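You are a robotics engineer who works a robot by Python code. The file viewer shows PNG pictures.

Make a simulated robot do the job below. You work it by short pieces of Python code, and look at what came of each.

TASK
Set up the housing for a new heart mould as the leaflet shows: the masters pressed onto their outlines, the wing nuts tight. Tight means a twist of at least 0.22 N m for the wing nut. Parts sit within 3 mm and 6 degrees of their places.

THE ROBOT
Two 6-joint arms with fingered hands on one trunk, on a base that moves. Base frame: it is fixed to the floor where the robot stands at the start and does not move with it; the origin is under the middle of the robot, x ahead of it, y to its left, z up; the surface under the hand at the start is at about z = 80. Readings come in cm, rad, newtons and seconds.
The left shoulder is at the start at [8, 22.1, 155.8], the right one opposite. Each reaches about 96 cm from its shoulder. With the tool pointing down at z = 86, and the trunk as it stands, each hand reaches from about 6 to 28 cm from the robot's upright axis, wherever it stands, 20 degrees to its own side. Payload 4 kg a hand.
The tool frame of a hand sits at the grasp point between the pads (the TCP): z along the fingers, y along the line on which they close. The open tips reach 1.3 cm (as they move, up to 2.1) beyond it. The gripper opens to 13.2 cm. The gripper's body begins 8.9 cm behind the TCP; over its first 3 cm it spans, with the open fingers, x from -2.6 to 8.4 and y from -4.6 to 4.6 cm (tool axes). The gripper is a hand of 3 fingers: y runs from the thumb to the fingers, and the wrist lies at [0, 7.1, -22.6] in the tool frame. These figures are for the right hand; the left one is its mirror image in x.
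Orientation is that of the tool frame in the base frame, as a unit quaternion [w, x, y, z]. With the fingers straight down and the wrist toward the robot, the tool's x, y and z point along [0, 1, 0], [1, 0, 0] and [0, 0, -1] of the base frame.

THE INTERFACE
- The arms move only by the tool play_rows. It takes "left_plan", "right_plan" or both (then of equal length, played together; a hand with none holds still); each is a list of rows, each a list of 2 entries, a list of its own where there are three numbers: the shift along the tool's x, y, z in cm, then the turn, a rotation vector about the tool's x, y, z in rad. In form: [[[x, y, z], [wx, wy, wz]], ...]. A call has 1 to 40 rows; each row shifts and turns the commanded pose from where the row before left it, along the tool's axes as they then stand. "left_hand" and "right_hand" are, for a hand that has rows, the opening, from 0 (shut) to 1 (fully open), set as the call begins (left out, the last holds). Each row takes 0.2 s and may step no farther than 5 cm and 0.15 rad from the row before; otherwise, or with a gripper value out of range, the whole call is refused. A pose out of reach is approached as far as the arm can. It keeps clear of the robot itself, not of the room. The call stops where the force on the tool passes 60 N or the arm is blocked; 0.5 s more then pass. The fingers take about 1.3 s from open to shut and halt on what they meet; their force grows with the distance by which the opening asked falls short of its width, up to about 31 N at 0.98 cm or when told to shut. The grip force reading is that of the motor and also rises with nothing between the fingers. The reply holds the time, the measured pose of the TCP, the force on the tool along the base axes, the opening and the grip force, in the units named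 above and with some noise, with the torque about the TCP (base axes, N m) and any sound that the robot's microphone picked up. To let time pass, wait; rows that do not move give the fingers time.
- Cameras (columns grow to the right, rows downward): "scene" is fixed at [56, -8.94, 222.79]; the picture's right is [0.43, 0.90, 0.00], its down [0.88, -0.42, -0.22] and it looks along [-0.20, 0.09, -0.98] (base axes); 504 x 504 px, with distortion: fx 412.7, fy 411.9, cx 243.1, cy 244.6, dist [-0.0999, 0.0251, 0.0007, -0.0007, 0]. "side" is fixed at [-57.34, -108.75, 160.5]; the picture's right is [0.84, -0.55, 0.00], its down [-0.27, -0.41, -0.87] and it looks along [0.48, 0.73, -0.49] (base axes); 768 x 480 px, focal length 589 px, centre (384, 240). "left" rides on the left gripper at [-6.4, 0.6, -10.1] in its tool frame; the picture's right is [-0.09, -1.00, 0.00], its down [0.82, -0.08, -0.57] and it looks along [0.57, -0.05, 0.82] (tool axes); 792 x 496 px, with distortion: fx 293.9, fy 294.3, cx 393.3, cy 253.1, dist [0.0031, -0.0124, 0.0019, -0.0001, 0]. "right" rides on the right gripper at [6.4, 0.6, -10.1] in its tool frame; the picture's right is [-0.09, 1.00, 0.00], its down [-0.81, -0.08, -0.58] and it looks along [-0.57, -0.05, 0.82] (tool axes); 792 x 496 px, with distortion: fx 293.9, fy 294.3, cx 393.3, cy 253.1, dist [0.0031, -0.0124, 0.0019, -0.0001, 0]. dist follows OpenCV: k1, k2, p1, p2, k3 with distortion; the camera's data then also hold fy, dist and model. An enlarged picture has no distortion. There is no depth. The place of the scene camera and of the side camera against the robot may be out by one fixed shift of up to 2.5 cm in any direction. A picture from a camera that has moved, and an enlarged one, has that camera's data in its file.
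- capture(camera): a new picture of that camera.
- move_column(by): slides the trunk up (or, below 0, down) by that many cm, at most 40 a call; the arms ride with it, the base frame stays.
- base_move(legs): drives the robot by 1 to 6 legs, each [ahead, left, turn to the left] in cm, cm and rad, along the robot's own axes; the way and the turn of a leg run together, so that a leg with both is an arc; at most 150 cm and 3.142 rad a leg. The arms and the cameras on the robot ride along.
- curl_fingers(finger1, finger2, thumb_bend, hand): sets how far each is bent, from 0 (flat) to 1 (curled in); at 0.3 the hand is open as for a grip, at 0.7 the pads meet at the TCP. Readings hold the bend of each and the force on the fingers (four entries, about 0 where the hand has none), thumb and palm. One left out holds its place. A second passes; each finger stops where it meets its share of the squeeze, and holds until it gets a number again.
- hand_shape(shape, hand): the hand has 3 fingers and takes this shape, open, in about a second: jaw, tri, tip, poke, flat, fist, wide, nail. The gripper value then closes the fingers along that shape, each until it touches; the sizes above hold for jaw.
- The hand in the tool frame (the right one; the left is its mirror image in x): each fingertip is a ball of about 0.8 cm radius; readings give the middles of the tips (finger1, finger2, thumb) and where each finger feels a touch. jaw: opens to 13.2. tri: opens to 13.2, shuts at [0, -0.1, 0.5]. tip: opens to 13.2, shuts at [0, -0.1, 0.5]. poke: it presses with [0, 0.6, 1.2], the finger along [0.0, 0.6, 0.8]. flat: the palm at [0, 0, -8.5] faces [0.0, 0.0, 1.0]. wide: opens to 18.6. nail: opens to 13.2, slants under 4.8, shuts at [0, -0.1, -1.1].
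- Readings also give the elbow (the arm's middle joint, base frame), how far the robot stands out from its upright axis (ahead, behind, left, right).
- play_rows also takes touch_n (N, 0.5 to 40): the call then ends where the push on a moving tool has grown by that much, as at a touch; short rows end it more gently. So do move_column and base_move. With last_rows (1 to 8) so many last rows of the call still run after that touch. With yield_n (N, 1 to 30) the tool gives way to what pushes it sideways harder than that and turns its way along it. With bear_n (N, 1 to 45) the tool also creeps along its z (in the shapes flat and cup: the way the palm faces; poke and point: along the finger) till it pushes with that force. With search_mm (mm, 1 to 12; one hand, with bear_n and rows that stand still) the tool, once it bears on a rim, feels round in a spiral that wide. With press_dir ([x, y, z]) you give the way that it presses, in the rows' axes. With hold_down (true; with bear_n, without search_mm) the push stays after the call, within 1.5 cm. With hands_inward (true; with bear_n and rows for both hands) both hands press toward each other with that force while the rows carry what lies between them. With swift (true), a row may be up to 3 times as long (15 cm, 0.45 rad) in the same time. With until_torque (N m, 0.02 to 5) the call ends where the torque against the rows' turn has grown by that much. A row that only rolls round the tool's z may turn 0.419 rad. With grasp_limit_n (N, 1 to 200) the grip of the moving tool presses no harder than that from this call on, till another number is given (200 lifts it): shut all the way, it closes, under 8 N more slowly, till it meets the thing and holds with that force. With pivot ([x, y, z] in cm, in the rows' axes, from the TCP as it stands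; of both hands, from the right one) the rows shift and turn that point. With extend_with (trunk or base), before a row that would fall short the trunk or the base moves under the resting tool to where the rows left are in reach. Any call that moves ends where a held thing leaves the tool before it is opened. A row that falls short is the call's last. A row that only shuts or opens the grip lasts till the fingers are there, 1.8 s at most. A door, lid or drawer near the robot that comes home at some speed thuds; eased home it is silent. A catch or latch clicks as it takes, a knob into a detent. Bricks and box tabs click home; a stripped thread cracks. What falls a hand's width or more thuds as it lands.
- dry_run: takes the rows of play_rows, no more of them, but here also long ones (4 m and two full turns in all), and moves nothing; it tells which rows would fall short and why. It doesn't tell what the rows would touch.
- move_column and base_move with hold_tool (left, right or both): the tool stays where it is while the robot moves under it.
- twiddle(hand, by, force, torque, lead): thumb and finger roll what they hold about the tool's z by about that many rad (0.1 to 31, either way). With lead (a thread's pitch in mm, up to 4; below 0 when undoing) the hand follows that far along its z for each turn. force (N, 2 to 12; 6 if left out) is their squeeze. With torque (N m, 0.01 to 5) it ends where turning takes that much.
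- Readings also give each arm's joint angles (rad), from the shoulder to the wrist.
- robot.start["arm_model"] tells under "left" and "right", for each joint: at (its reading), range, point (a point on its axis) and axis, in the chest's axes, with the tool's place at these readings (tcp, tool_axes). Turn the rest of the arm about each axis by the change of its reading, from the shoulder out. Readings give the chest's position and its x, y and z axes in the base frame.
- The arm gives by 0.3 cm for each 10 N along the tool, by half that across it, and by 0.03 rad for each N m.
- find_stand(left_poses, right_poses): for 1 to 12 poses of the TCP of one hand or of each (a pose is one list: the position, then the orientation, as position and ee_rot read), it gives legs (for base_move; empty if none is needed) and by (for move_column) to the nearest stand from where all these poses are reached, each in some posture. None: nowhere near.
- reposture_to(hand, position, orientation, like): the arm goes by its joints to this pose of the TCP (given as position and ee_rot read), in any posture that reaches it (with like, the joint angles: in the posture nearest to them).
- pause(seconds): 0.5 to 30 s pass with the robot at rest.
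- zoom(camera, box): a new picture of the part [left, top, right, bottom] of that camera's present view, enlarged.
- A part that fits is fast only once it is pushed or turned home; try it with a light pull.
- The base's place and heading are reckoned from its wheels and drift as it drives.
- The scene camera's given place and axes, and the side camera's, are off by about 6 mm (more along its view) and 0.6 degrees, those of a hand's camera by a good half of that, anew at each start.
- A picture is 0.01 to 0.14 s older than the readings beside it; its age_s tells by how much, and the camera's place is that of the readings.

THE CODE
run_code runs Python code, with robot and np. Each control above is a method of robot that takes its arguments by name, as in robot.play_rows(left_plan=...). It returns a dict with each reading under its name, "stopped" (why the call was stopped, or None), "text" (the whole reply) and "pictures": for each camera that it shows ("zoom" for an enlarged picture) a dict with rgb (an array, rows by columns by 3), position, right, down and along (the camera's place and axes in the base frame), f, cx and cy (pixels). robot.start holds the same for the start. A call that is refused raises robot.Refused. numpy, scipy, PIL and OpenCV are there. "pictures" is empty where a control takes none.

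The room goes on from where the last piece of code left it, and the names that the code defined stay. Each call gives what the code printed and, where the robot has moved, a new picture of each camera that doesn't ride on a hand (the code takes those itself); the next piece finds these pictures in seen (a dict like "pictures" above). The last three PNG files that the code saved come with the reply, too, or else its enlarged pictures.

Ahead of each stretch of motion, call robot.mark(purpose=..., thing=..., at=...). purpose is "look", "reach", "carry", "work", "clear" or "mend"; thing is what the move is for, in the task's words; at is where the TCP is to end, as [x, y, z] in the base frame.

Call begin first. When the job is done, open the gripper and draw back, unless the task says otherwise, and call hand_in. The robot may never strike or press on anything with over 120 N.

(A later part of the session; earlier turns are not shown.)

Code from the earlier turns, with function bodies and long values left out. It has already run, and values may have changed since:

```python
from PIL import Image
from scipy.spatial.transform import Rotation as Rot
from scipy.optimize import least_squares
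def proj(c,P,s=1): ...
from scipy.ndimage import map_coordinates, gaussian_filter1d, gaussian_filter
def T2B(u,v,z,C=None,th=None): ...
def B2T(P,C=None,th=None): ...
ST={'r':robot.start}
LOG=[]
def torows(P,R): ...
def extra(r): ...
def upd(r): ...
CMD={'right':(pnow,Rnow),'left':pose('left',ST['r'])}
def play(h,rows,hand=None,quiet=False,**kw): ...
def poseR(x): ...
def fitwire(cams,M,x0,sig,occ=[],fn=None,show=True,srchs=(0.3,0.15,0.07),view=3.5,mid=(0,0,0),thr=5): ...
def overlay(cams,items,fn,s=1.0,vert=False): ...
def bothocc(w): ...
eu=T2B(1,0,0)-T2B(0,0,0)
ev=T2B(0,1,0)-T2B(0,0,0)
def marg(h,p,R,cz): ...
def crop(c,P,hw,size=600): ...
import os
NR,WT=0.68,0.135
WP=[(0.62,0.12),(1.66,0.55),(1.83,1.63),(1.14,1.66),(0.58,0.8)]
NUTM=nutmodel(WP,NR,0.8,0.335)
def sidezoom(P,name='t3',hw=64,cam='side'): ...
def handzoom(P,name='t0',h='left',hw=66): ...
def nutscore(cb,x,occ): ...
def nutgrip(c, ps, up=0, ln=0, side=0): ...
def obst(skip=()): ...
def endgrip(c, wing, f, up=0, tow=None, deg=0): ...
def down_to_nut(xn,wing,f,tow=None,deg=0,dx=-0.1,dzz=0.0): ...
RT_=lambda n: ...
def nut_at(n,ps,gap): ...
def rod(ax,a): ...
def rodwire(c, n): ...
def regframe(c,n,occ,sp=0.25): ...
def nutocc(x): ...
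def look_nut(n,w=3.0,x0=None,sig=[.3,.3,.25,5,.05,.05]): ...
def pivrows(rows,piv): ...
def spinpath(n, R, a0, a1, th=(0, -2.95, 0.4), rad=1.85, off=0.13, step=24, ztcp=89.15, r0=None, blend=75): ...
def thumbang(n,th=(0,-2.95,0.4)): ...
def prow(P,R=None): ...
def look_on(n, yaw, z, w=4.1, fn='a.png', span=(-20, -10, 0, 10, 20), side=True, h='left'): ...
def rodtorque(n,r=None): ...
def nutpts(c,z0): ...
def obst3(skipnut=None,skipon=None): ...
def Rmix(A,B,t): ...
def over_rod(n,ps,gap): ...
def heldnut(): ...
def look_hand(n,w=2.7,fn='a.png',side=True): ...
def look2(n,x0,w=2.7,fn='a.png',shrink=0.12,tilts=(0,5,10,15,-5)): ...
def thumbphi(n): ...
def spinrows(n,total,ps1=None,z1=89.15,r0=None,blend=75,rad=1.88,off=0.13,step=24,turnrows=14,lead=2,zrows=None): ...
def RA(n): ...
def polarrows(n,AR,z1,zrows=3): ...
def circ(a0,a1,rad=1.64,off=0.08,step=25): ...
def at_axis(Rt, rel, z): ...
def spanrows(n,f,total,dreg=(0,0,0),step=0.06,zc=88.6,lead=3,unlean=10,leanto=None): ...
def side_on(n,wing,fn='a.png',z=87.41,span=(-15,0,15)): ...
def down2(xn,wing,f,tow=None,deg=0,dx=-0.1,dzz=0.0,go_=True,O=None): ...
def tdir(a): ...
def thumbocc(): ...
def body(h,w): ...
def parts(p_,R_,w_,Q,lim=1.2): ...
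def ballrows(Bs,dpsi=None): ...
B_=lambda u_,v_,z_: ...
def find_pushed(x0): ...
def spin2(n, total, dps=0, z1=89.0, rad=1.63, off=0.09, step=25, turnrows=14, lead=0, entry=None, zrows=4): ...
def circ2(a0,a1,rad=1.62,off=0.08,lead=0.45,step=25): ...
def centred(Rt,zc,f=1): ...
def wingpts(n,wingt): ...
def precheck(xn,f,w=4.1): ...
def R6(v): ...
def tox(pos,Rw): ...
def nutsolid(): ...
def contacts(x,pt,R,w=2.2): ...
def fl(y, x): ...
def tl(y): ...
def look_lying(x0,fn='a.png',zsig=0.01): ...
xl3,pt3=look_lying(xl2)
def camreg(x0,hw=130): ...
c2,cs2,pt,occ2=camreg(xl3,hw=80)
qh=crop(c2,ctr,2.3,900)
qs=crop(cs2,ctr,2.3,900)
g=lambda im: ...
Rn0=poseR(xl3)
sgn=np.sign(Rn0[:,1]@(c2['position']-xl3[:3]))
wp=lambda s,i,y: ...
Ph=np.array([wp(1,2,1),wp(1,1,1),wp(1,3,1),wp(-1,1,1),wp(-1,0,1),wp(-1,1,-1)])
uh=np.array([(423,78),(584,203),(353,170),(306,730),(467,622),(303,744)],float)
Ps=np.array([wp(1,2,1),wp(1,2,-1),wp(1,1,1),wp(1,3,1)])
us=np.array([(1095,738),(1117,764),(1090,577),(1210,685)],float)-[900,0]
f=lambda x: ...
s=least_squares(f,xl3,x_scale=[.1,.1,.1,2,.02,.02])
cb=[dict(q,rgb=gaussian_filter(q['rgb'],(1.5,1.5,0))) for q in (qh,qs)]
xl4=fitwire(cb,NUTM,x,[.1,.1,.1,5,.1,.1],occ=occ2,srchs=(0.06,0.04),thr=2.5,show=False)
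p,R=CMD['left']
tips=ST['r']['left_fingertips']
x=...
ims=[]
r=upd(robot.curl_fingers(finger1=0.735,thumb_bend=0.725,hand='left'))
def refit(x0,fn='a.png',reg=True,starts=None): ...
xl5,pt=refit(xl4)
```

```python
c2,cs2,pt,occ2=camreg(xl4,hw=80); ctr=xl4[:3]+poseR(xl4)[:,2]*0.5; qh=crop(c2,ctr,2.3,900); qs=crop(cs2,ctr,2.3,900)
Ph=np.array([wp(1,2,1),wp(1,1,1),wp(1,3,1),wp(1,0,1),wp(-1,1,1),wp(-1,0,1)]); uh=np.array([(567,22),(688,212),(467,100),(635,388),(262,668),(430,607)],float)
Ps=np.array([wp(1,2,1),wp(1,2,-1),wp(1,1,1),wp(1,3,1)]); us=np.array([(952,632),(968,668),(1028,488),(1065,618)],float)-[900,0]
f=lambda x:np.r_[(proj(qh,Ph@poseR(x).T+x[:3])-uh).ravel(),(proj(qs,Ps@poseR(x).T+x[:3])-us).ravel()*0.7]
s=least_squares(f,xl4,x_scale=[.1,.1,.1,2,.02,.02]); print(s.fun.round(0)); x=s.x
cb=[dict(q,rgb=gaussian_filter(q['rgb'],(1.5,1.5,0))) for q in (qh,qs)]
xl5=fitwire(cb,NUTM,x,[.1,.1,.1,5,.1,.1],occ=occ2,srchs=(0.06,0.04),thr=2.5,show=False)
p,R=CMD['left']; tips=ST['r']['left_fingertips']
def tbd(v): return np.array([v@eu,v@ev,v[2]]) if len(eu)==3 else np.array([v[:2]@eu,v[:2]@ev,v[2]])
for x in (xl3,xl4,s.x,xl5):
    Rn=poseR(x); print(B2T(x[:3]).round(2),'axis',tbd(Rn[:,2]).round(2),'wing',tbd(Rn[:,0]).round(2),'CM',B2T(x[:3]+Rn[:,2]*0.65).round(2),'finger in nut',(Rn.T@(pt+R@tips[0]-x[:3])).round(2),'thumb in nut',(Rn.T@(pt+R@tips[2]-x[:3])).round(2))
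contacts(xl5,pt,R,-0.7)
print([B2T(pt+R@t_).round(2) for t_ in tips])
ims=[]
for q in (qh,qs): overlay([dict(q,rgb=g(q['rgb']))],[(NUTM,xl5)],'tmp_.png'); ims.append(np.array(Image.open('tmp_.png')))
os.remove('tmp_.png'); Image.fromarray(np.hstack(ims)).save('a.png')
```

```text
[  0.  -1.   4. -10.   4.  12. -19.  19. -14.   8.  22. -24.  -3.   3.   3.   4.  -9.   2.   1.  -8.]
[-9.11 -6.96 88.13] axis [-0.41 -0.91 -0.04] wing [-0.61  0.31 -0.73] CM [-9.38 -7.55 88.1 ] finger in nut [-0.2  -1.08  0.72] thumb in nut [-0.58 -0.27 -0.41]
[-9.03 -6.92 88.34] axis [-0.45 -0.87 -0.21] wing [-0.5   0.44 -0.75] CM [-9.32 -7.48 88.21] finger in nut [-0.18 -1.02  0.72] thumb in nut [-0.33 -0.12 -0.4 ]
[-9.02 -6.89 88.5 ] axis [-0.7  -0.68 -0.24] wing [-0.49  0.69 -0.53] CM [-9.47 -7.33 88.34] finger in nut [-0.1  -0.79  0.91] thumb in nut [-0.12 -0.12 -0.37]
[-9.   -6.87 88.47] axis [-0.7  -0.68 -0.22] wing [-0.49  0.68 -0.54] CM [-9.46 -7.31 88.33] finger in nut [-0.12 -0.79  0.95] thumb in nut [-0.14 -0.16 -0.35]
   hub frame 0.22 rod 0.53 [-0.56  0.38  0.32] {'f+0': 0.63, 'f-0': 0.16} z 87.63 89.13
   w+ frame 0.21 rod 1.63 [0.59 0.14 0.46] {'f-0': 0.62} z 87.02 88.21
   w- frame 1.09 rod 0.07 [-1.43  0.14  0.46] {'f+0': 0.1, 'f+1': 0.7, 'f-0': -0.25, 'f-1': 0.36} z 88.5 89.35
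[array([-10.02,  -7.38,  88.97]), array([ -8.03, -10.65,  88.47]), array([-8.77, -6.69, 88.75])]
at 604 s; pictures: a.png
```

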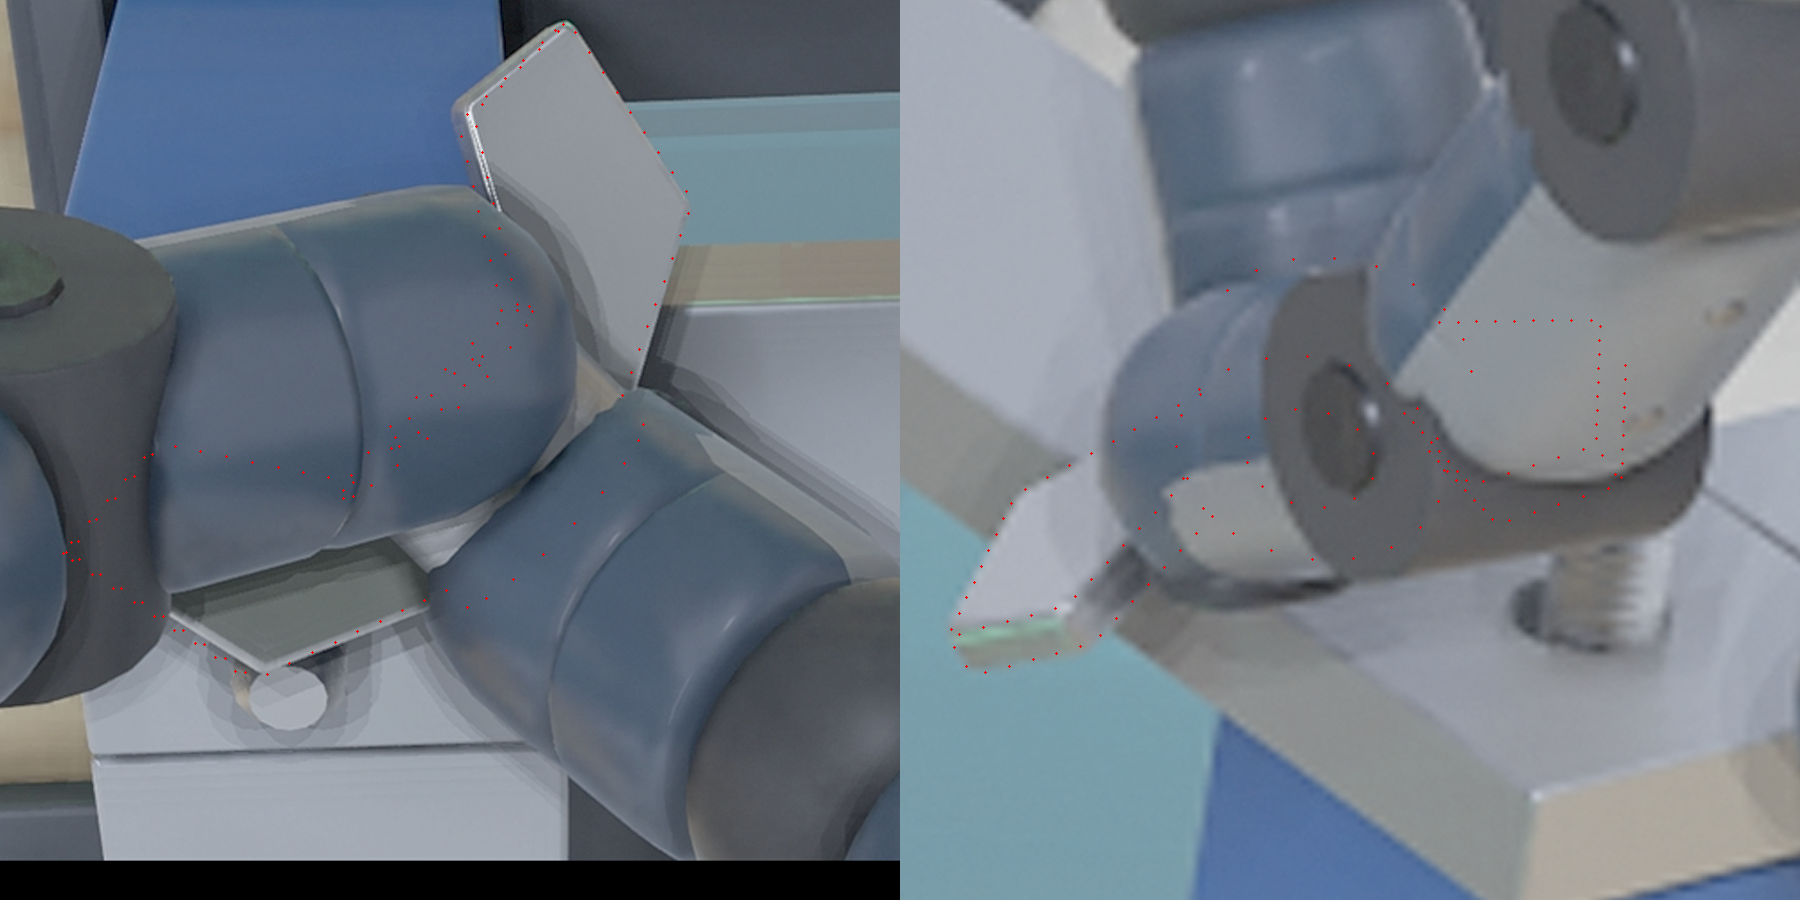

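```python
p,R=CMD['left']; dv=(T2B(0.35,0.35,0)-T2B(0,0,0))+[0,0,0.33]
P=np.array([p+dv*t for t in (0,0.3,0.7,1)]); Rs=Rot.from_matrix([R]*4)
r=play('left',torows(P,Rs),touch_n=3); print(r['left_fingertips'],r['left_finger forces'],r['left_bend'],r.get('left_touch'))
x0=xl5.copy(); x0[:3]+=dv
xl6,pt=refit(x0)
```

```text
t=606.0 left p=[ 48.19 -19.83  88.97] psi=-105.2 zax=[0.012 0.027] F=[-1.4, 0.2, -0.4] T=[-0.03, 0.01, -0.01] w=0.25 g=3.0 cz=158.35
    ["stopped in row 3 (left hand): the force on the tool changed by as much as was asked; the commanded pose now lies on the row's line, as far along as the tool got"]
[[-1.18, 0.49, 0.3], [1.17, 3.18, 0.54], [-0.06, -0.86, 0.44]] [4.8, 0.0, 0.1, 0.0, 1.5, 0.0] [0.72, 0.55, 0.7] [[-0.88, 0.43, 0.7], None, [-0.36, -0.62, 0.49]]
[np.float64(1.52), np.float64(1.35), np.float64(1.31), np.float64(1.28), np.float64(1.28)] [-8.66 -6.39 88.83] axis [-0.85 -0.5  -0.14] wing [-0.36  0.76 -0.54] finger in nut [-0.11 -0.17  1.39] thumb in nut [ 0.19  0.02 -0.33]
at 606 s; pictures: scene, side, a.png
```

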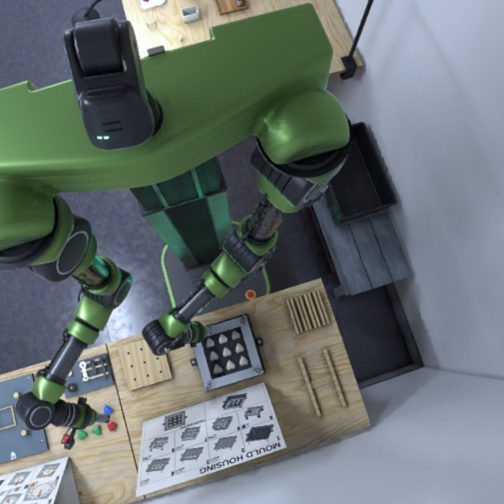

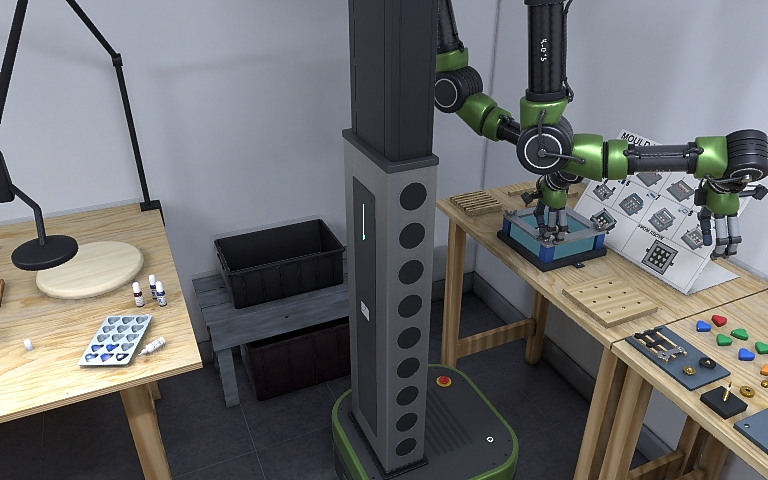

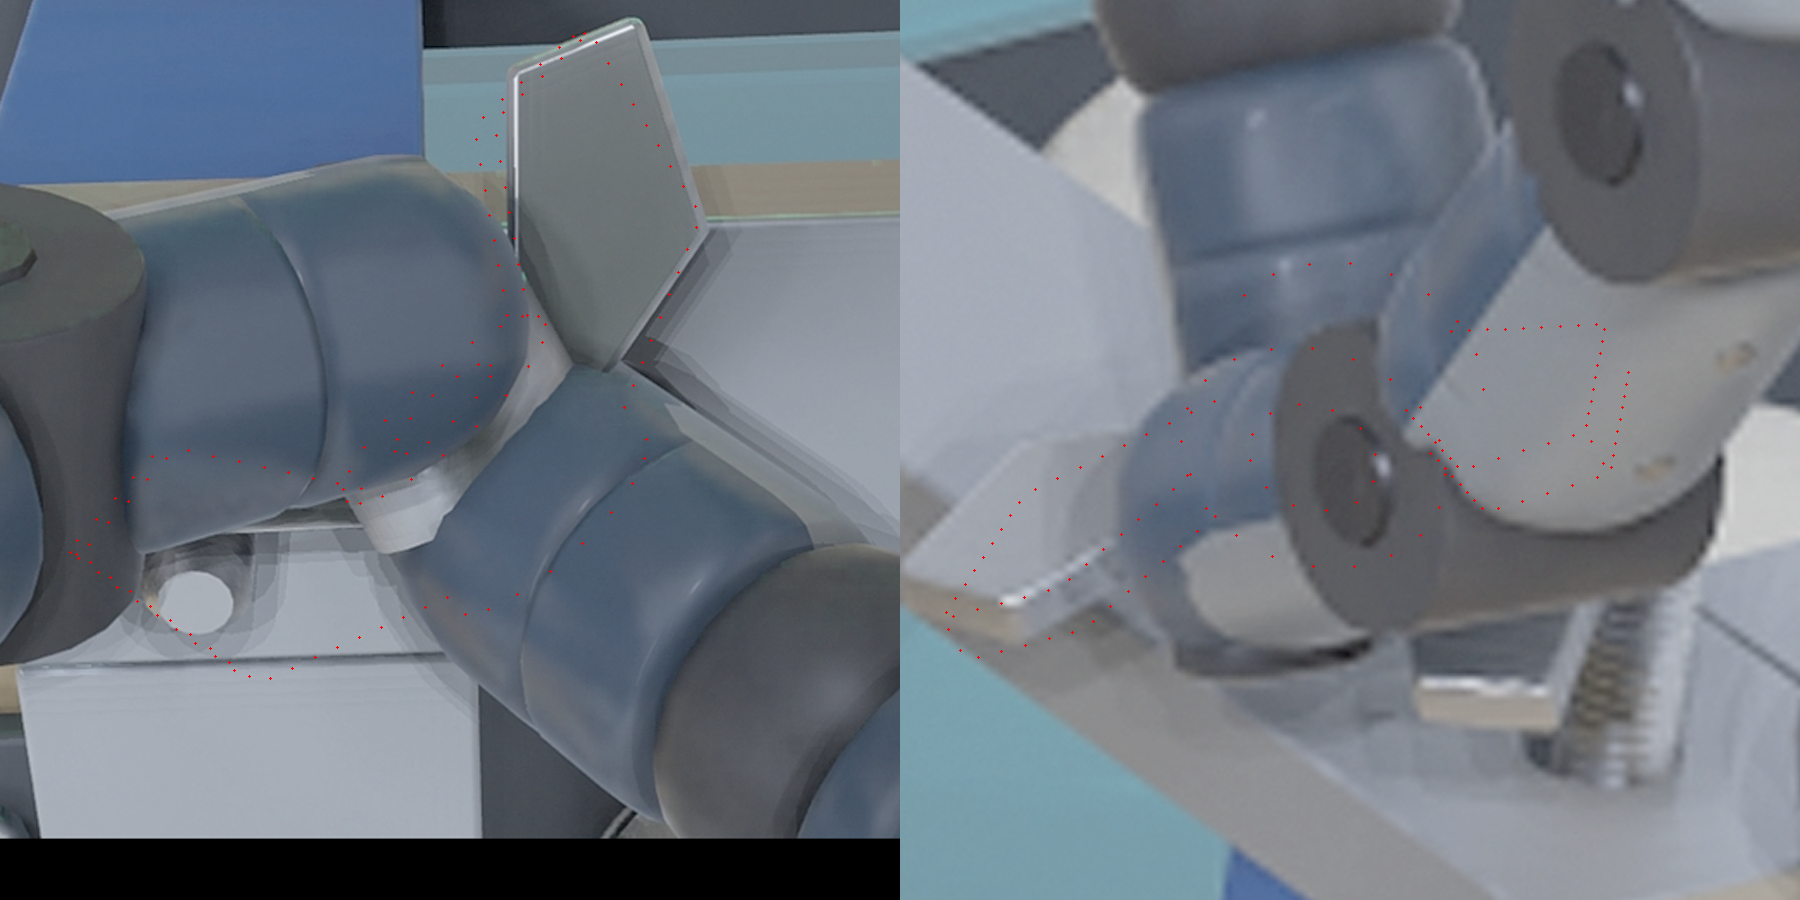

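```python
c2,cs2,pt,occ2=camreg(x0,hw=80); ctr=x0[:3]+poseR(x0)[:,2]*0.5; qh=crop(c2,ctr,2.3,900); qs=crop(cs2,ctr,2.3,900)
def cornerfit(Ph,uh,Ps,us,x0,fn='a.png'):
    Ph,uh,Ps,us=np.array(Ph),np.array(uh,float),np.array(Ps),np.array(us,float)-[900,0]
    f=lambda x:np.r_[(proj(qh,Ph@poseR(x).T+x[:3])-uh).ravel(),(proj(qs,Ps@poseR(x).T+x[:3])-us).ravel()*0.7]
    s=least_squares(f,x0,x_scale=[.1,.1,.1,2,.02,.02]); print(s.fun.round(0)); x=s.x
    p,R=CMD['left']; tips=ST['r']['left_fingertips']; Rn=poseR(x)
    print(B2T(x[:3]).round(2),'axis',tbd(Rn[:,2]).round(2),'wing',tbd(Rn[:,0]).round(2),'CM',B2T(x[:3]+Rn[:,2]*0.65).round(2),'finger in nut',(Rn.T@(pt+R@tips[0]-x[:3])).round(2),'thumb in nut',(Rn.T@(pt+R@tips[2]-x[:3])).round(2))
    print([B2T(pt+R@t_).round(2) for t_ in tips]); ims=[]
    for q in (qh,qs): overlay([dict(q,rgb=g(q['rgb']))],[(NUTM,x)],'tmp_.png'); ims.append(np.array(Image.open('tmp_.png')))
    os.remove('tmp_.png'); Image.fromarray(np.hstack(ims)).save(fn); return x
xl6=cornerfit([wp(1,2,1),wp(1,1,1),wp(1,3,1),wp(1,0,1)],[(634,24),(700,232),(517,75),(608,372)],[wp(1,3,1),wp(1,3,-1),wp(1,1,1),wp(-1,3,1),wp(-1,2,1),wp(-1,3,-1),wp(-1,2,-1)],[(1005,602),(1020,640),(1028,442),(1420,683),(1550,690),(1420,720),(1555,730)],xl6)
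contacts(xl6,pt,R,0.2); print(ST['r']['text'][:900])
```

```text
[ 14. -13.  17. -11.   5.   1. -31.  22.   3.  -2.  -3.   1. -12.   9.   4.  -6.   4.   2.   8.  -3.   5.   4.]
[-8.77 -6.7  88.47] axis [-0.85 -0.46 -0.25] wing [-0.43  0.89 -0.16] CM [-9.33 -7.   88.31] finger in nut [-0.15 -0.63  1.01] thumb in nut [ 0.4  -0.2  -0.61]
[array([-9.75, -7.28, 88.84]), array([ -7.71, -10.2 ,  88.52]), array([-8.49, -6.05, 88.75])]
   hub frame 0.2 rod 0.61 [-0.67  0.1   0.16] {'f+0': 0.4, 'f-0': -0.32, 'f-1': 1.02, 'th0': -0.09, 'th1': 1.15} z 87.61 89.13
   w+ frame 0.48 rod 1.86 [0.59 0.14 0.46] {'f-0': 0.32, 'th0': 0.09} z 87.65 88.46
   w- frame 0.7 rod 0.01 [-1.43  0.14  0.46] {'f+0': 0.32, 'f+1': 0.81, 'f-0': -0.26, 'f-1': 0.58, 'th0': 0.55} z 88.11 88.72
t: 606.0
left_position: [48.19, -19.83, 88.97]
left_ee_rot: [-0.014, 0.991, -0.132, 0.004]
left_contact_force: [-1.4, 0.2, -0.4]
left_wrist_torque: [-0.03, 0.01, -0.01]
left_width: 0.25
left_finger_force: 3.0
left_shape: fingers
left_bend: [0.72, 0.55, 0.7]
left_finger forces: [4.8, 0.0, 0.1, 0.0, 1.5, 0.0]
left_fingertips: [[-1.18, 0.49, 0.3], [1.17, 3.18, 0.54], [-0.06, -0.86, 0.44]]
left_touch: [[-0.88, 0.43, 0.7], -, [-0.36, -0.62, 0.49]]
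left_joint angles: [-1.127, 0.18, 0.0, 1.185, -0.401, -1.977, -0.607]
left_elbow: [36.09, 3.81, 121.97]
right_position: [57.05, -56.11, 99.88]
right_ee_rot: [0.029, 0.953, -0.291, 0.079]
right_contact_force: [-0.5, 1.0, -0.6]
right_wrist_torque: [0.03, -0.01, -0.01]
right_width: 3.68
right_finger_force: 0.1
right_shape: tip
right_bend: [0.59, 0.59, 0.59]
right_finger forces: [0.1, 0.0, 0.1, 0.0, 0.0, 0.0]
right_fingertips: [[1.27, 2.64, 0.53], [-1.1
at 606 s; pictures: a.png
```

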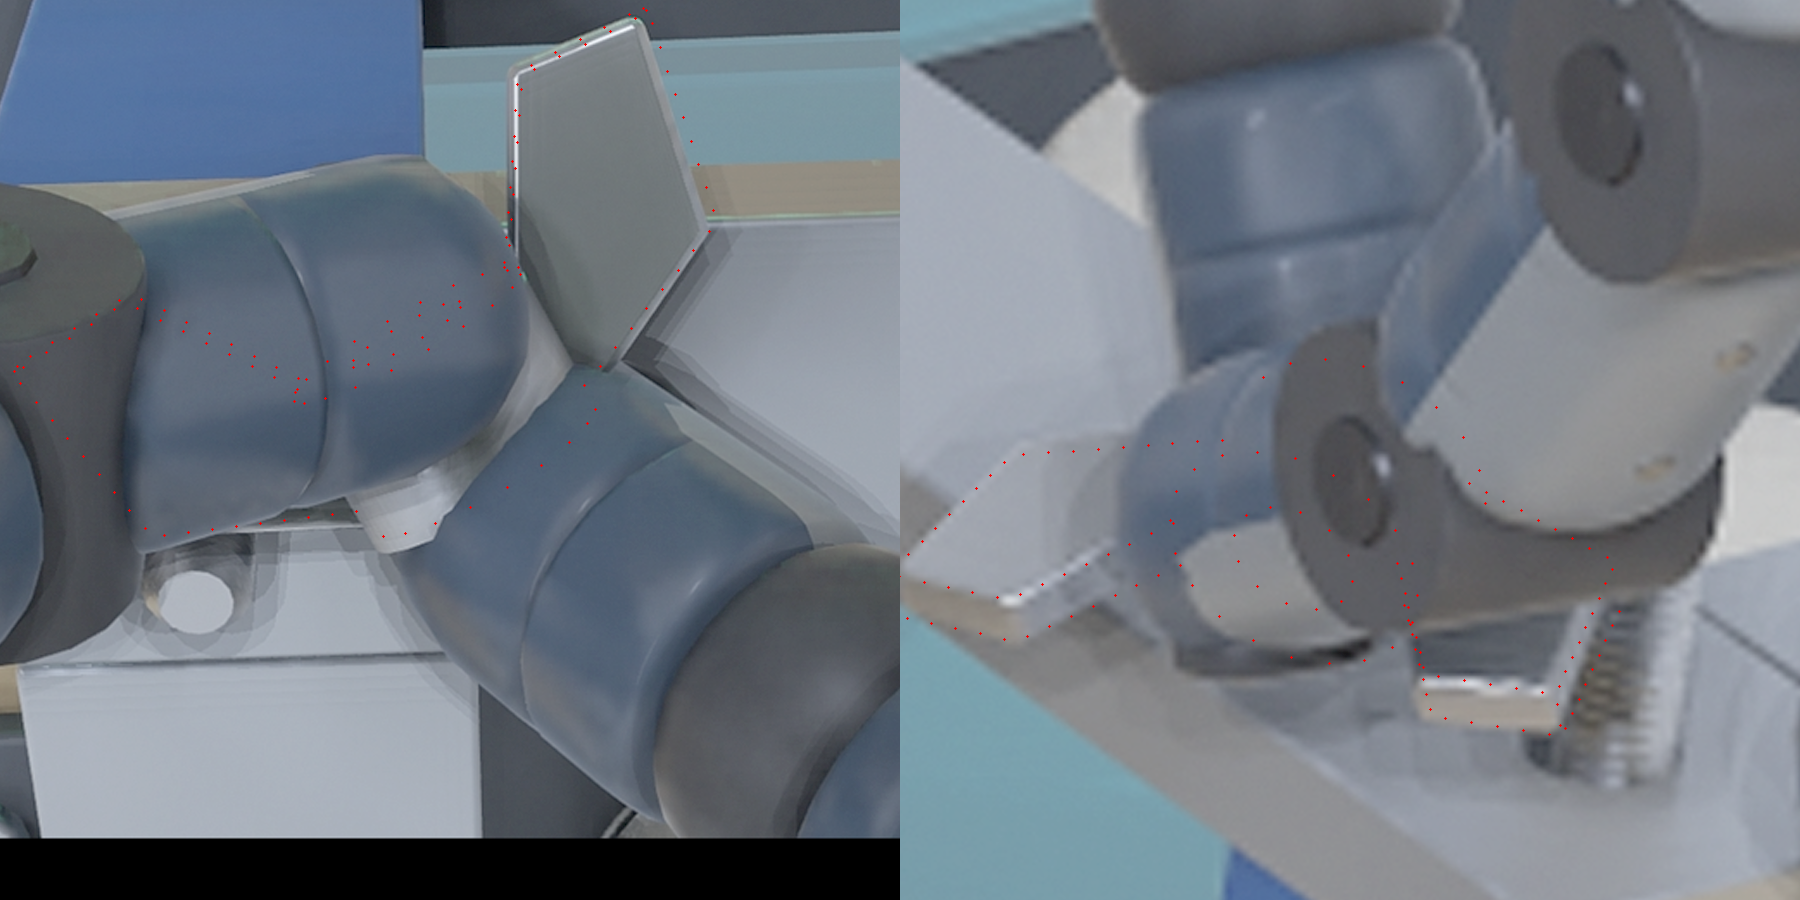

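```python
p,R=CMD['left']; D=np.cumsum([(0,0,0),(-0.04,0.17,0.18),(0,0.3,0.05),(0.03,0.25,0),(0.25,0.25,0),(0.4,0.2,0),(0.3,0.12,0),(0.12,0.05,0)],0)
P=np.array([p+T2B(*d)-T2B(0,0,0) for d in D]); Rs=Rot.from_matrix([R]*len(P))
r=play('left',torows(P,Rs),touch_n=6); print(r['left_fingertips'],r['left_finger forces'],r['left_bend'],r.get('left_touch'))
x0=xl6.copy(); x0[:3]+=CMD['left'][0]-p
def shot(x0,fn='a.png',hw=2.6):
    global c2,cs2,pt,occ2,qh,qs
    c2,cs2,pt,occ2=camreg(x0,hw=100); ctr=x0[:3]+poseR(x0)[:,2]*0.5; qh=crop(c2,ctr,hw,900); qs=crop(cs2,ctr,hw,900); ims=[]
    for q in (qh,qs): overlay([dict(q,rgb=g(q['rgb']))],[(NUTM,x0)],'tmp_.png'); ims.append(np.array(Image.open('tmp_.png')))
    os.remove('tmp_.png'); Image.fromarray(np.hstack(ims)).save(fn)
shot(x0)
```

```text
t=607.8 left p=[ 49.31 -19.02  89.16] psi=-105.2 zax=[0.01  0.029] F=[-2.4, 3.4, 0.3] T=[-0.01, 0.04, -0.11] w=0.09 g=9.4 cz=158.35
[[-1.28, 0.8, 0.33], [1.17, 3.18, 0.54], [0.05, -0.34, 0.14]] [10.4, 0.0, 0.1, 0.1, 7.9, 0.0] [0.7, 0.55, 0.75] [[-0.94, 0.79, 0.4], None, [-0.39, -0.12, 0.17]]
at 608 s; pictures: scene, side, a.png
```

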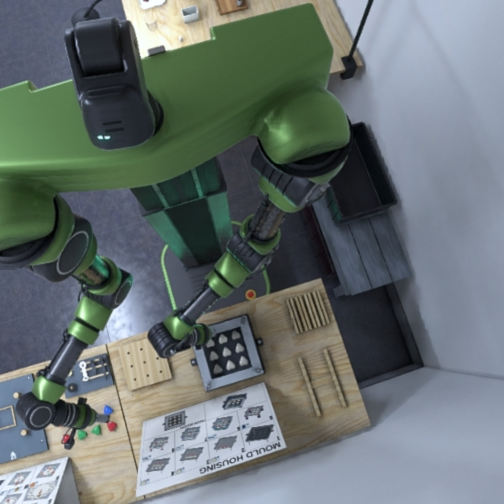

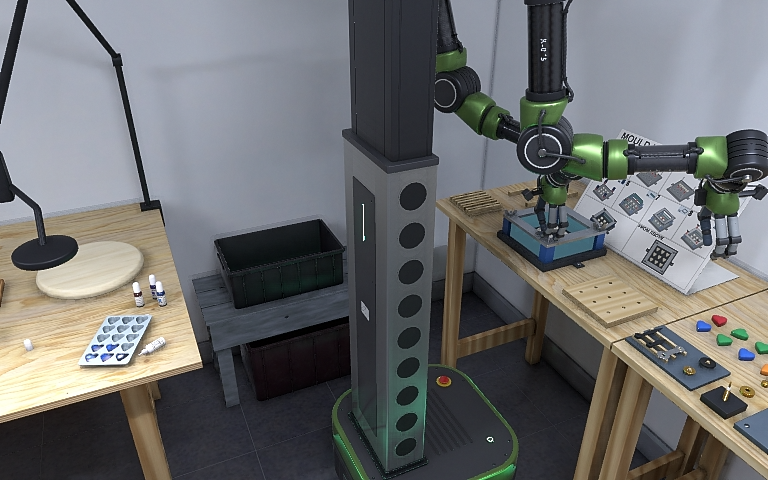

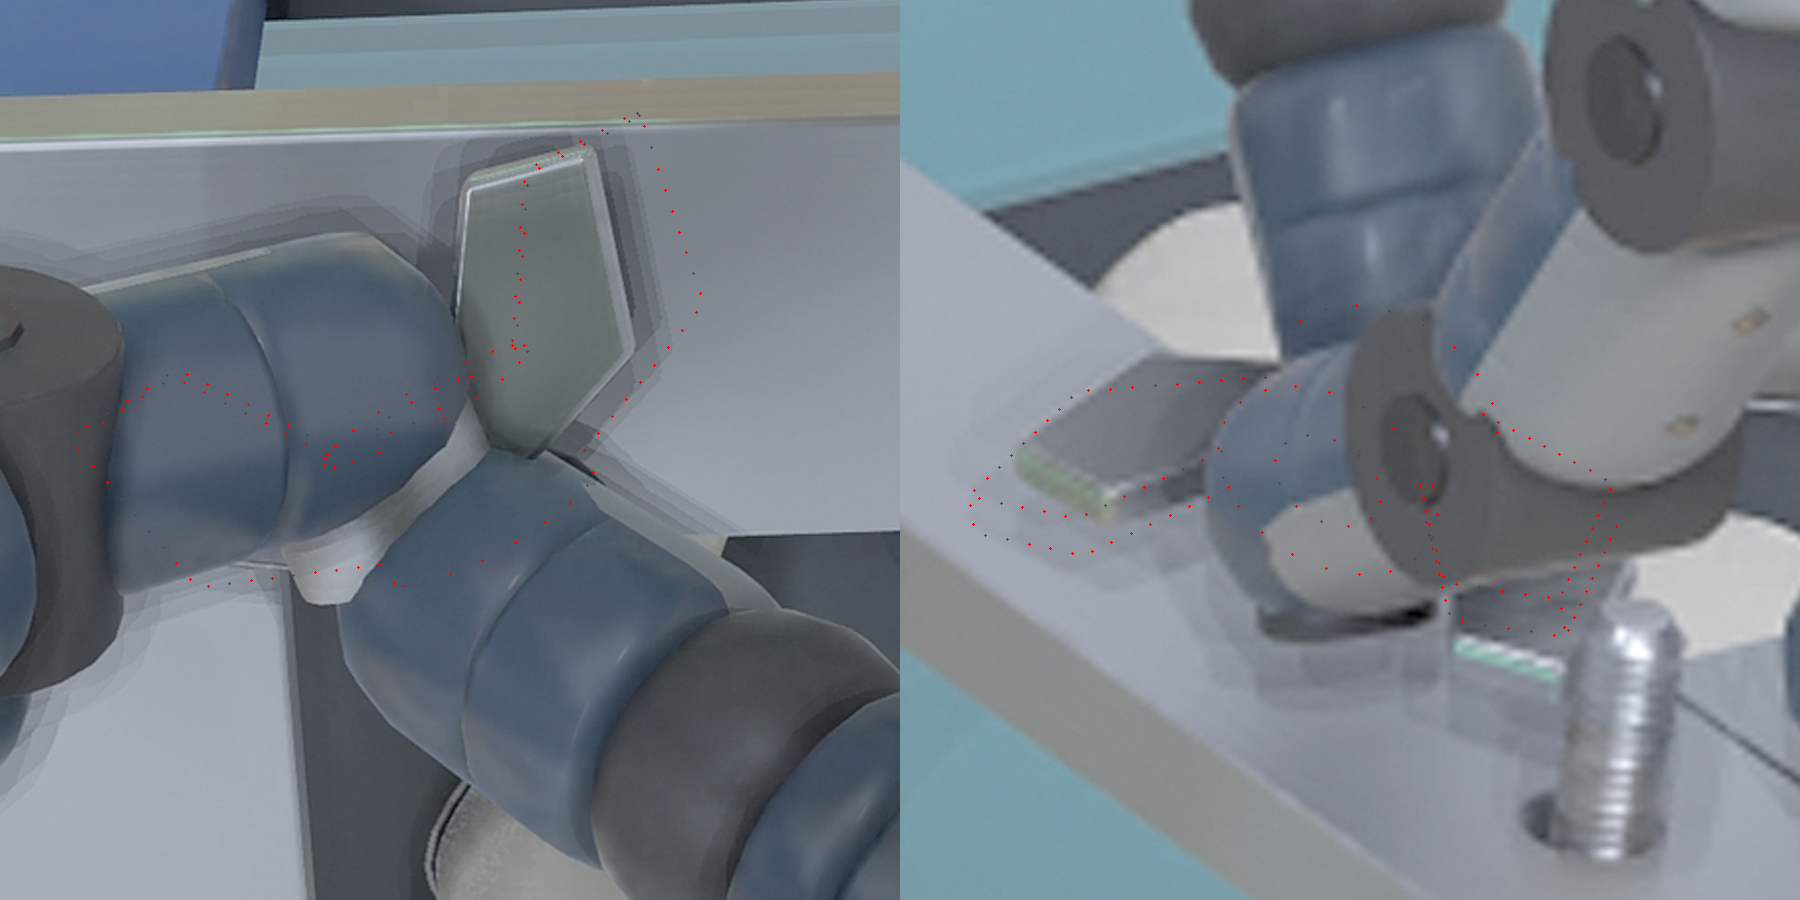

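```python
xl7=cornerfit([wp(1,2,1),wp(1,1,1),wp(1,3,1)],[(584,157),(625,343),(470,190)],[wp(1,3,1),wp(1,3,-1),wp(1,2,1),wp(1,1,1),wp(-1,3,1)],[(1112,492),(1108,520),(1022,448),(1160,355),(1455,637)],x0)
contacts(xl7,pt,R,0.2); print(ST['r']['text'][:600]); print(B2T(pt))
cs_=sidezoom(x0[:3],name='t3',hw=26); Image.fromarray(g(cs_['rgb'])).save('b.png')
ch=handzoom(x0[:3],name='t0',hw=170); Image.fromarray(g(ch['rgb'])).save('c.png')
```

```text
[ 4. -4. -2.  8. -5.  1.  1. -2.  3.  5. -5. -3. -8.  4. -0.  0.]
[-7.78 -5.99 88.78] axis [-0.93 -0.32 -0.2 ] wing [-0.33  0.94  0.03] CM [-8.38 -6.2  88.65] finger in nut [ 0.08 -0.6   1.  ] thumb in nut [ 0.54 -0.48 -0.7 ]
[array([-8.85, -6.29, 89.17]), array([-6.67, -8.92, 88.89]), array([-7.4 , -5.31, 89.4 ])]
   hub frame 0.54 rod 1.01 [-0.68 -0.01  0.8 ] {'f+0': 0.42, 'f+1': 1.2, 'f-0': -0.6, 'f-1': 0.66, 'th0': 0.16} z 87.95 89.45
   w+ frame 0.94 rod 2.25 [ 0.59 -0.14  0.82] {'f-0': -0.13, 'th0': 0.29} z 88.35 88.9
   w- frame 0.86 rod -0.11 [-1.75 -0.14  1.1 ] {'f+0': 0.56, 'f+1': 1.02, 'f-0': -0.1, 'f-1': 0.75, 'th0': 1.19} z 88.27 88.87
t: 607.8
left_position: [49.31, -19.02, 89.16]
left_ee_rot: [-0.015, 0.991, -0.132, 0.003]
left_contact_force: [-2.4, 3.4, 0.3]
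left_wrist_torque: [-0.01, 0.04, -0.11]
left_width: 0.09
left_finger_force: 9.4
left_shape: fingers
left_bend: [0.7, 0.55, 0.75]
left_finger forces: [10.4, 0.0, 0.1, 0.1, 7.9, 0.0]
left_fingertips: [[-1.28, 0.8, 0.33], [1.17, 3.18, 0.54], [0.05, -0.34, 0.14]]
left_touch: [[-0.94, 0.79, 0.4], -, [-0.39, -0.12, 0.17]]
left_joint angles: [-1.091, 0.162, 0.0, 1.215, -0.424, -1.972, -0.649]
left_elbow: [36.0, 4.58, 121.95]
right_position: [57.06, -56.11, 99.88]
right_ee_ro
[-7.488 -5.648 89.531]
at 608 s; pictures: a.png, b.png, c.png
```

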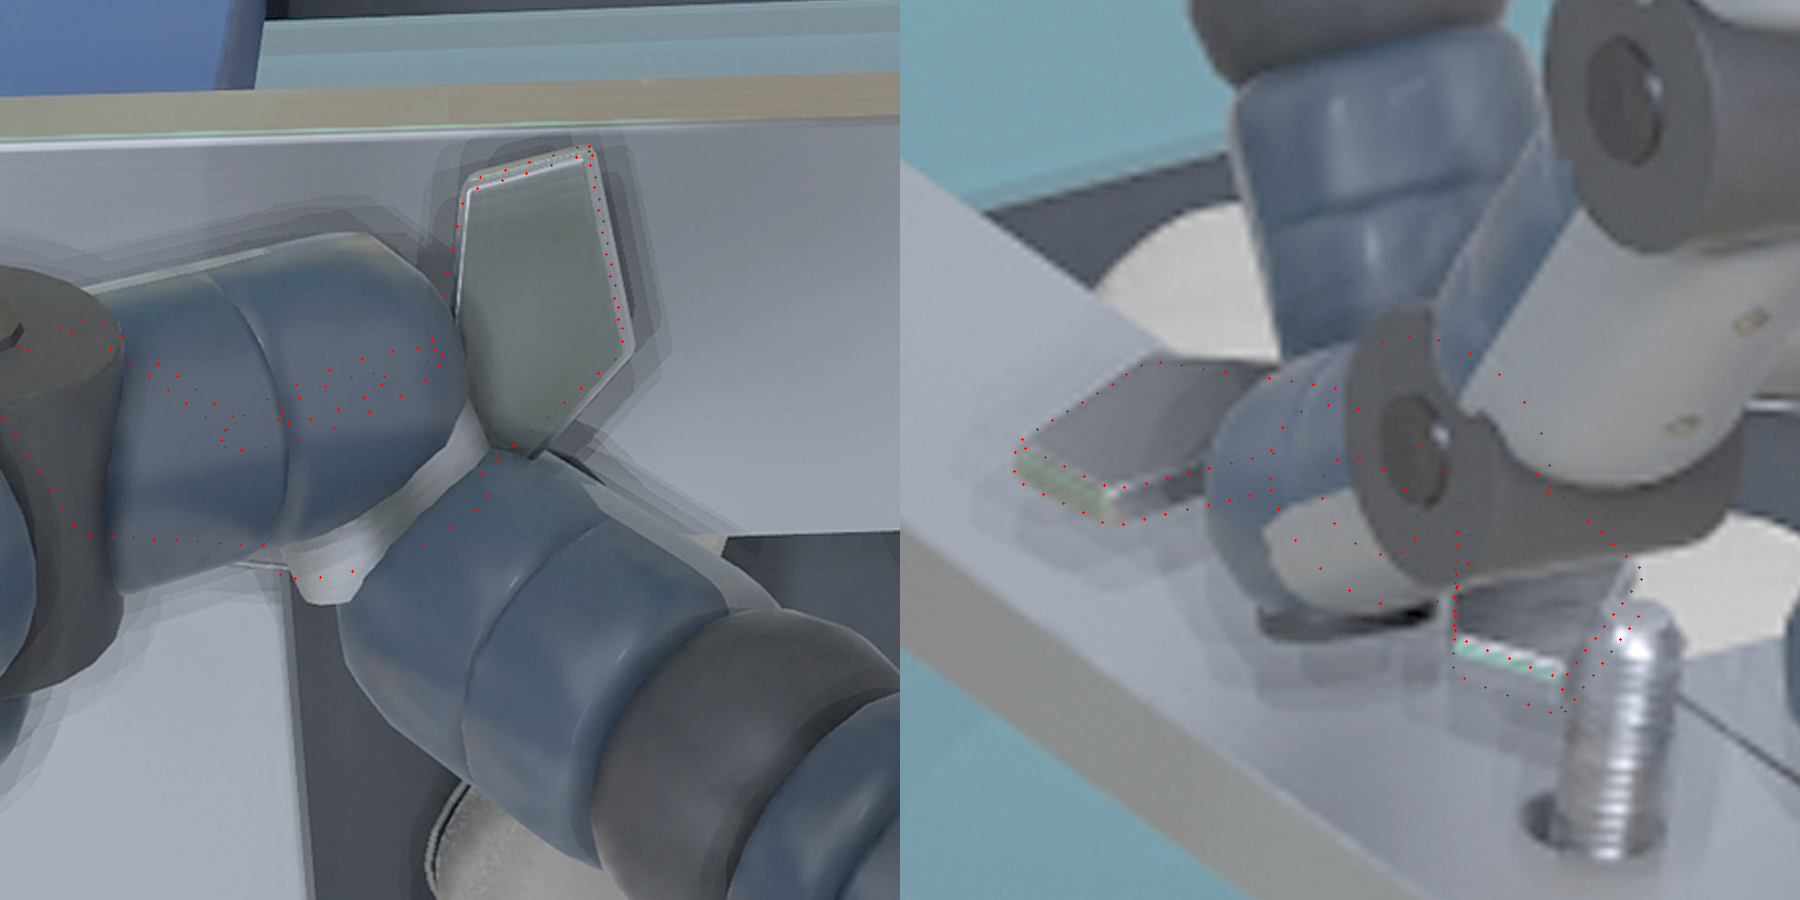

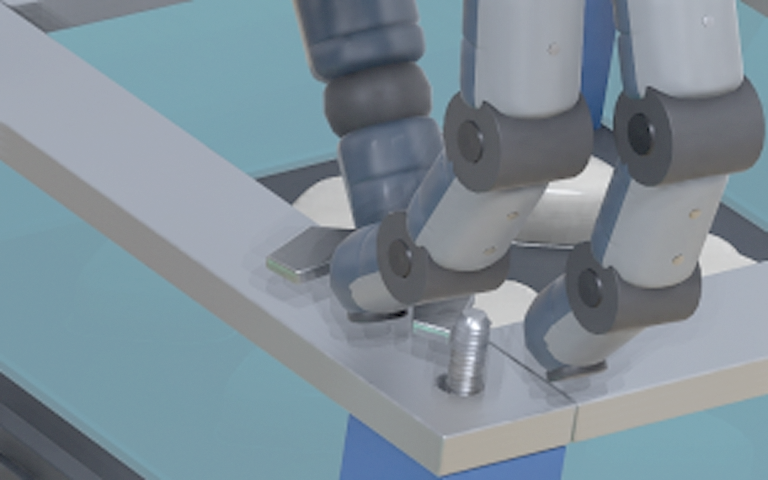

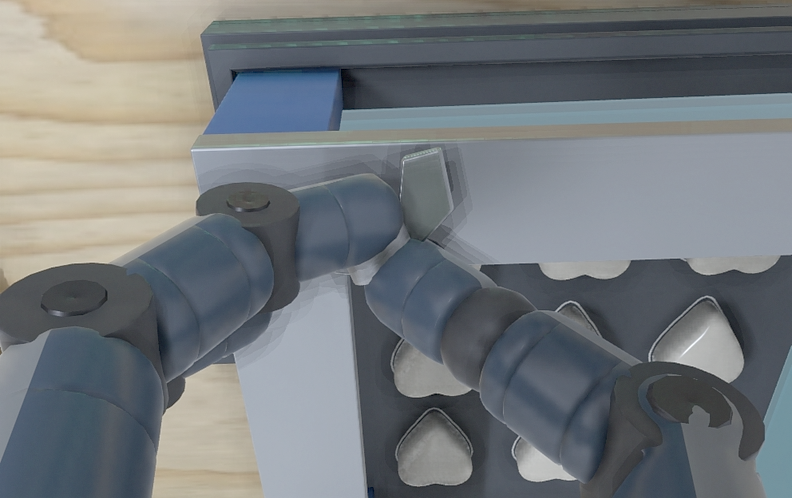

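```python
p,R=CMD['left']; D=np.cumsum([(0,0,0),(-0.05,0.2,0.0),(0.05,0.2,0.0),(0.08,0.15,0.05)],0)
P=np.array([p+T2B(*d)-T2B(0,0,0) for d in D]); Rs=Rot.from_matrix([R]*len(P))
r=play('left',torows(P,Rs)); print(r['left_fingertips'],r['left_finger forces'],r['left_bend'],r.get('left_touch'))
x0=xl7.copy(); x0[:3]+=CMD['left'][0]-p
shot(x0)
```

```text
t=609.3 left p=[ 49.49 -18.4   89.27] psi=-105.1 zax=[0.01  0.027] F=[-0.4, 0.5, 1.3] T=[0.02, 0.02, 0.01] w=0.18 g=2.8 cz=158.36
    ['stopped in row 3 (left hand): the held thing left the tool; the commanded pose is now the measured one']
[[-1.18, 0.63, 0.37], [1.17, 3.18, 0.54], [-0.01, -0.53, 0.25]] [3.3, 0.0, 0.0, 0.0, 2.8, 0.1] [0.71, 0.55, 0.72] [[-1.0, 0.26, 0.69], None, [-0.28, -0.33, 0.49]]
at 609 s; pictures: scene, side, a.png
```

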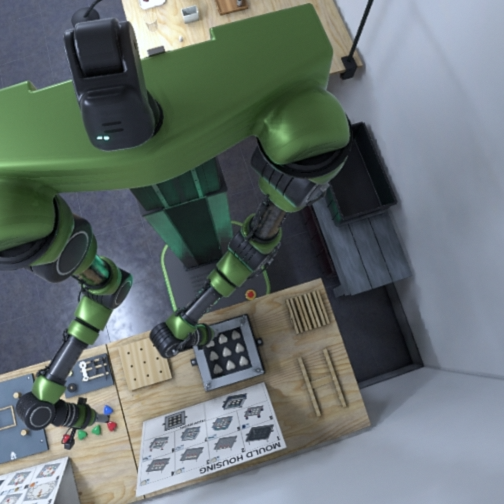

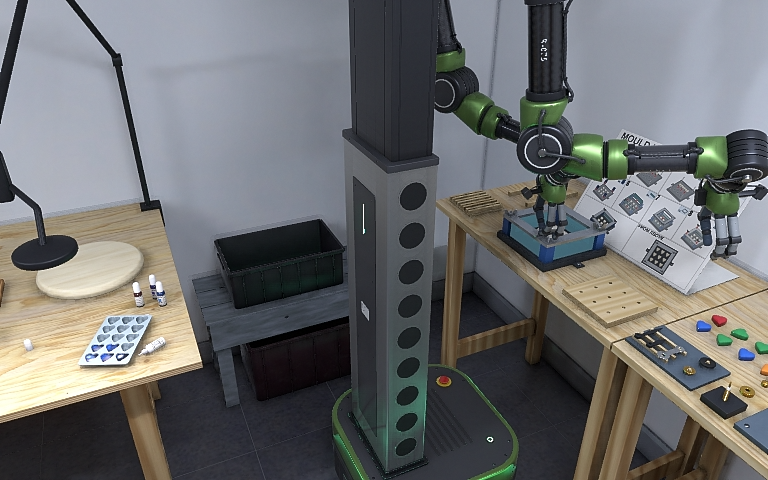

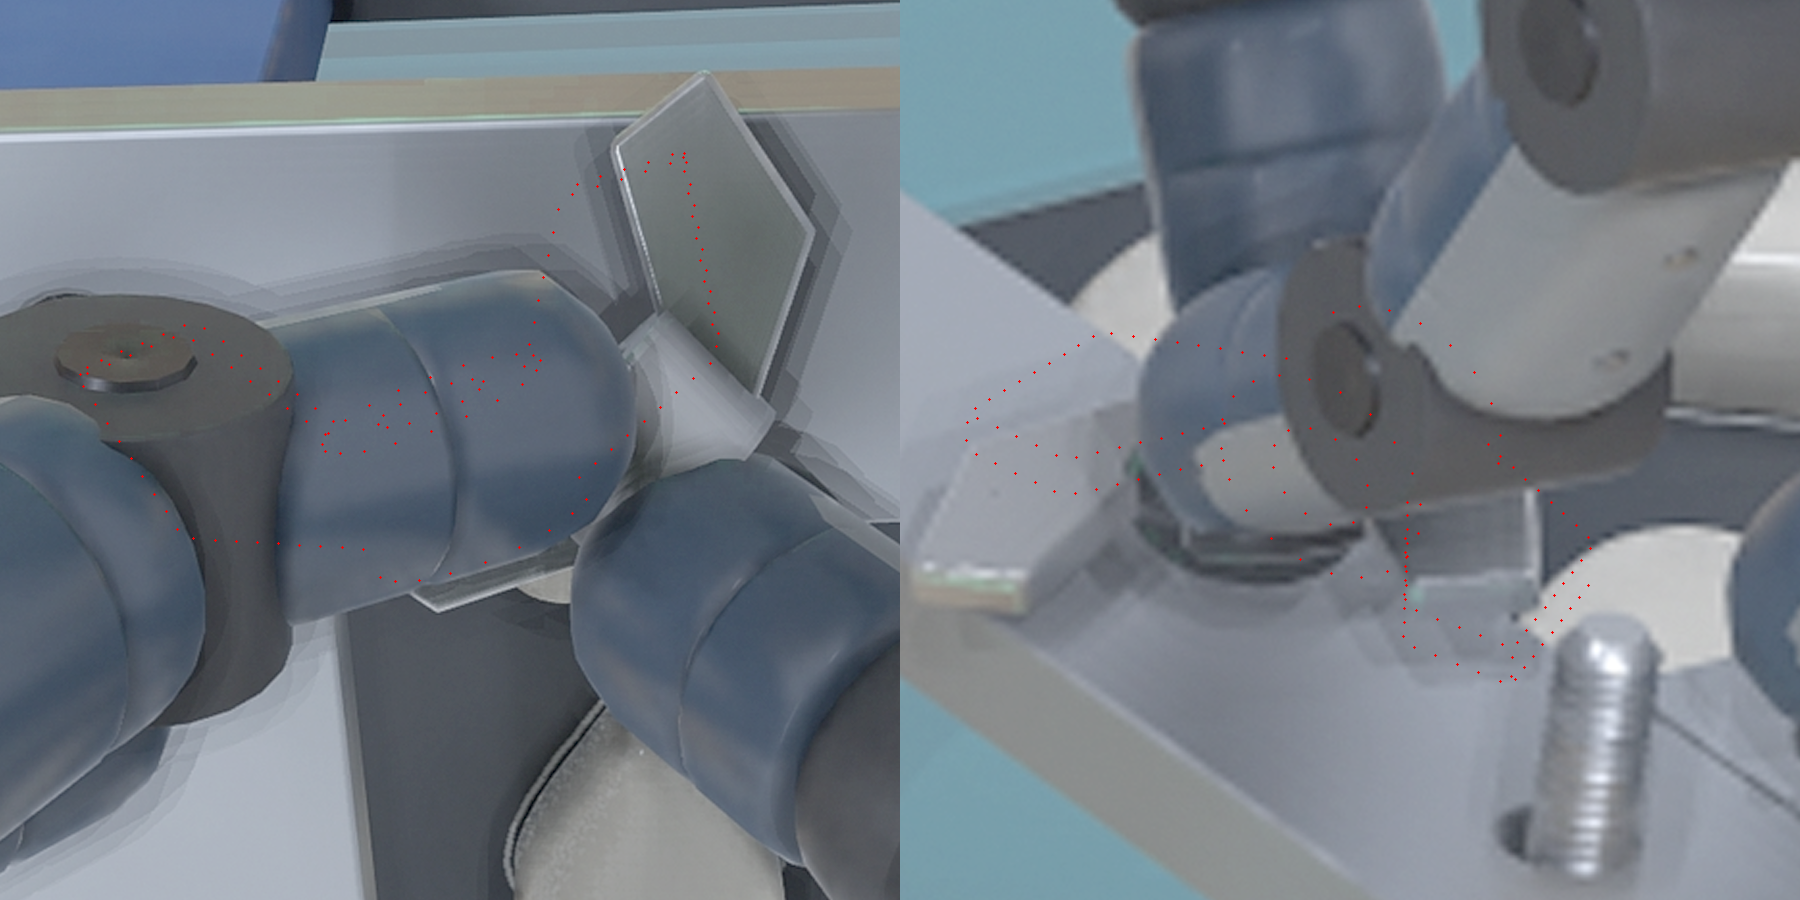

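```python
xl8=cornerfit([wp(1,2,1),wp(1,1,1),wp(1,3,1),wp(1,0,1),wp(-1,1,1)],[(706,74),(811,232),(618,150),(757,397),(437,610)],[wp(1,3,1),wp(1,3,-1),wp(1,2,1),wp(-1,3,1),wp(-1,2,1)],[(1027,580),(1025,612),(916,568),(1418,585),(1535,580)],x0)
contacts(xl8,pt,R,0.2); print(ST['r']['text'][:600]); print(B2T(pt))
```

```text
[  4.  -5.   8.  -8.   5.   4. -13.   3.  -1.   3.  -2.  -3.   3.   1.  -8.   2.   5.  -1.  10.   1.]
[-7.54 -4.38 88.1 ] axis [-0.69 -0.7  -0.19] wing [-0.67  0.72 -0.19] CM [-7.99 -4.83 87.98] finger in nut [-0.4  -1.37  1.25] thumb in nut [-0.56 -1.19 -0.38]
[array([-8.49, -5.53, 89.27]), array([-6.43, -8.32, 89.03]), array([-7.21, -4.51, 89.42])]
   hub frame -0.13 rod 2.53 [-0.68 -0.01  0.8 ] {'f+0': 0.9, 'f-0': 0.13, 'th0': 0.01} z 87.28 88.77
   w+ frame -0.01 rod 3.35 [0.79 0.14 1.14] {'f-0': 0.88, 'th0': 0.75} z 87.33 88.09
   w- frame 0.47 rod 1.25 [-1.83 -0.14  1.62] {'f+0': 0.22, 'f-0': 0.41, 'th0': 0.49} z 87.88 88.43
t: 609.3
left_position: [49.49, -18.4, 89.27]
left_ee_rot: [-0.014, 0.991, -0.131, 0.003]
left_contact_force: [-0.4, 0.5, 1.3]
left_wrist_torque: [0.02, 0.02, 0.01]
left_width: 0.18
left_finger_force: 2.8
left_shape: fingers
left_bend: [0.71, 0.55, 0.72]
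left_finger forces: [3.3, 0.0, 0.0, 0.0, 2.8, 0.1]
left_fingertips: [[-1.18, 0.63, 0.37], [1.17, 3.18, 0.54], [-0.01, -0.53, 0.25]]
left_touch: [[-1.0, 0.26, 0.69], -, [-0.28, -0.33, 0.49]]
left_joint angles: [-1.082, 0.145, 0.0, 1.241, -0.431, -1.977, -0.66]
left_elbow: [36.15, 5.51, 121.76]
right_position: [57.05, -56.1, 99.88]
right_ee_rot:
[-7.255 -5.045 89.658]
at 609 s; pictures: a.png
```

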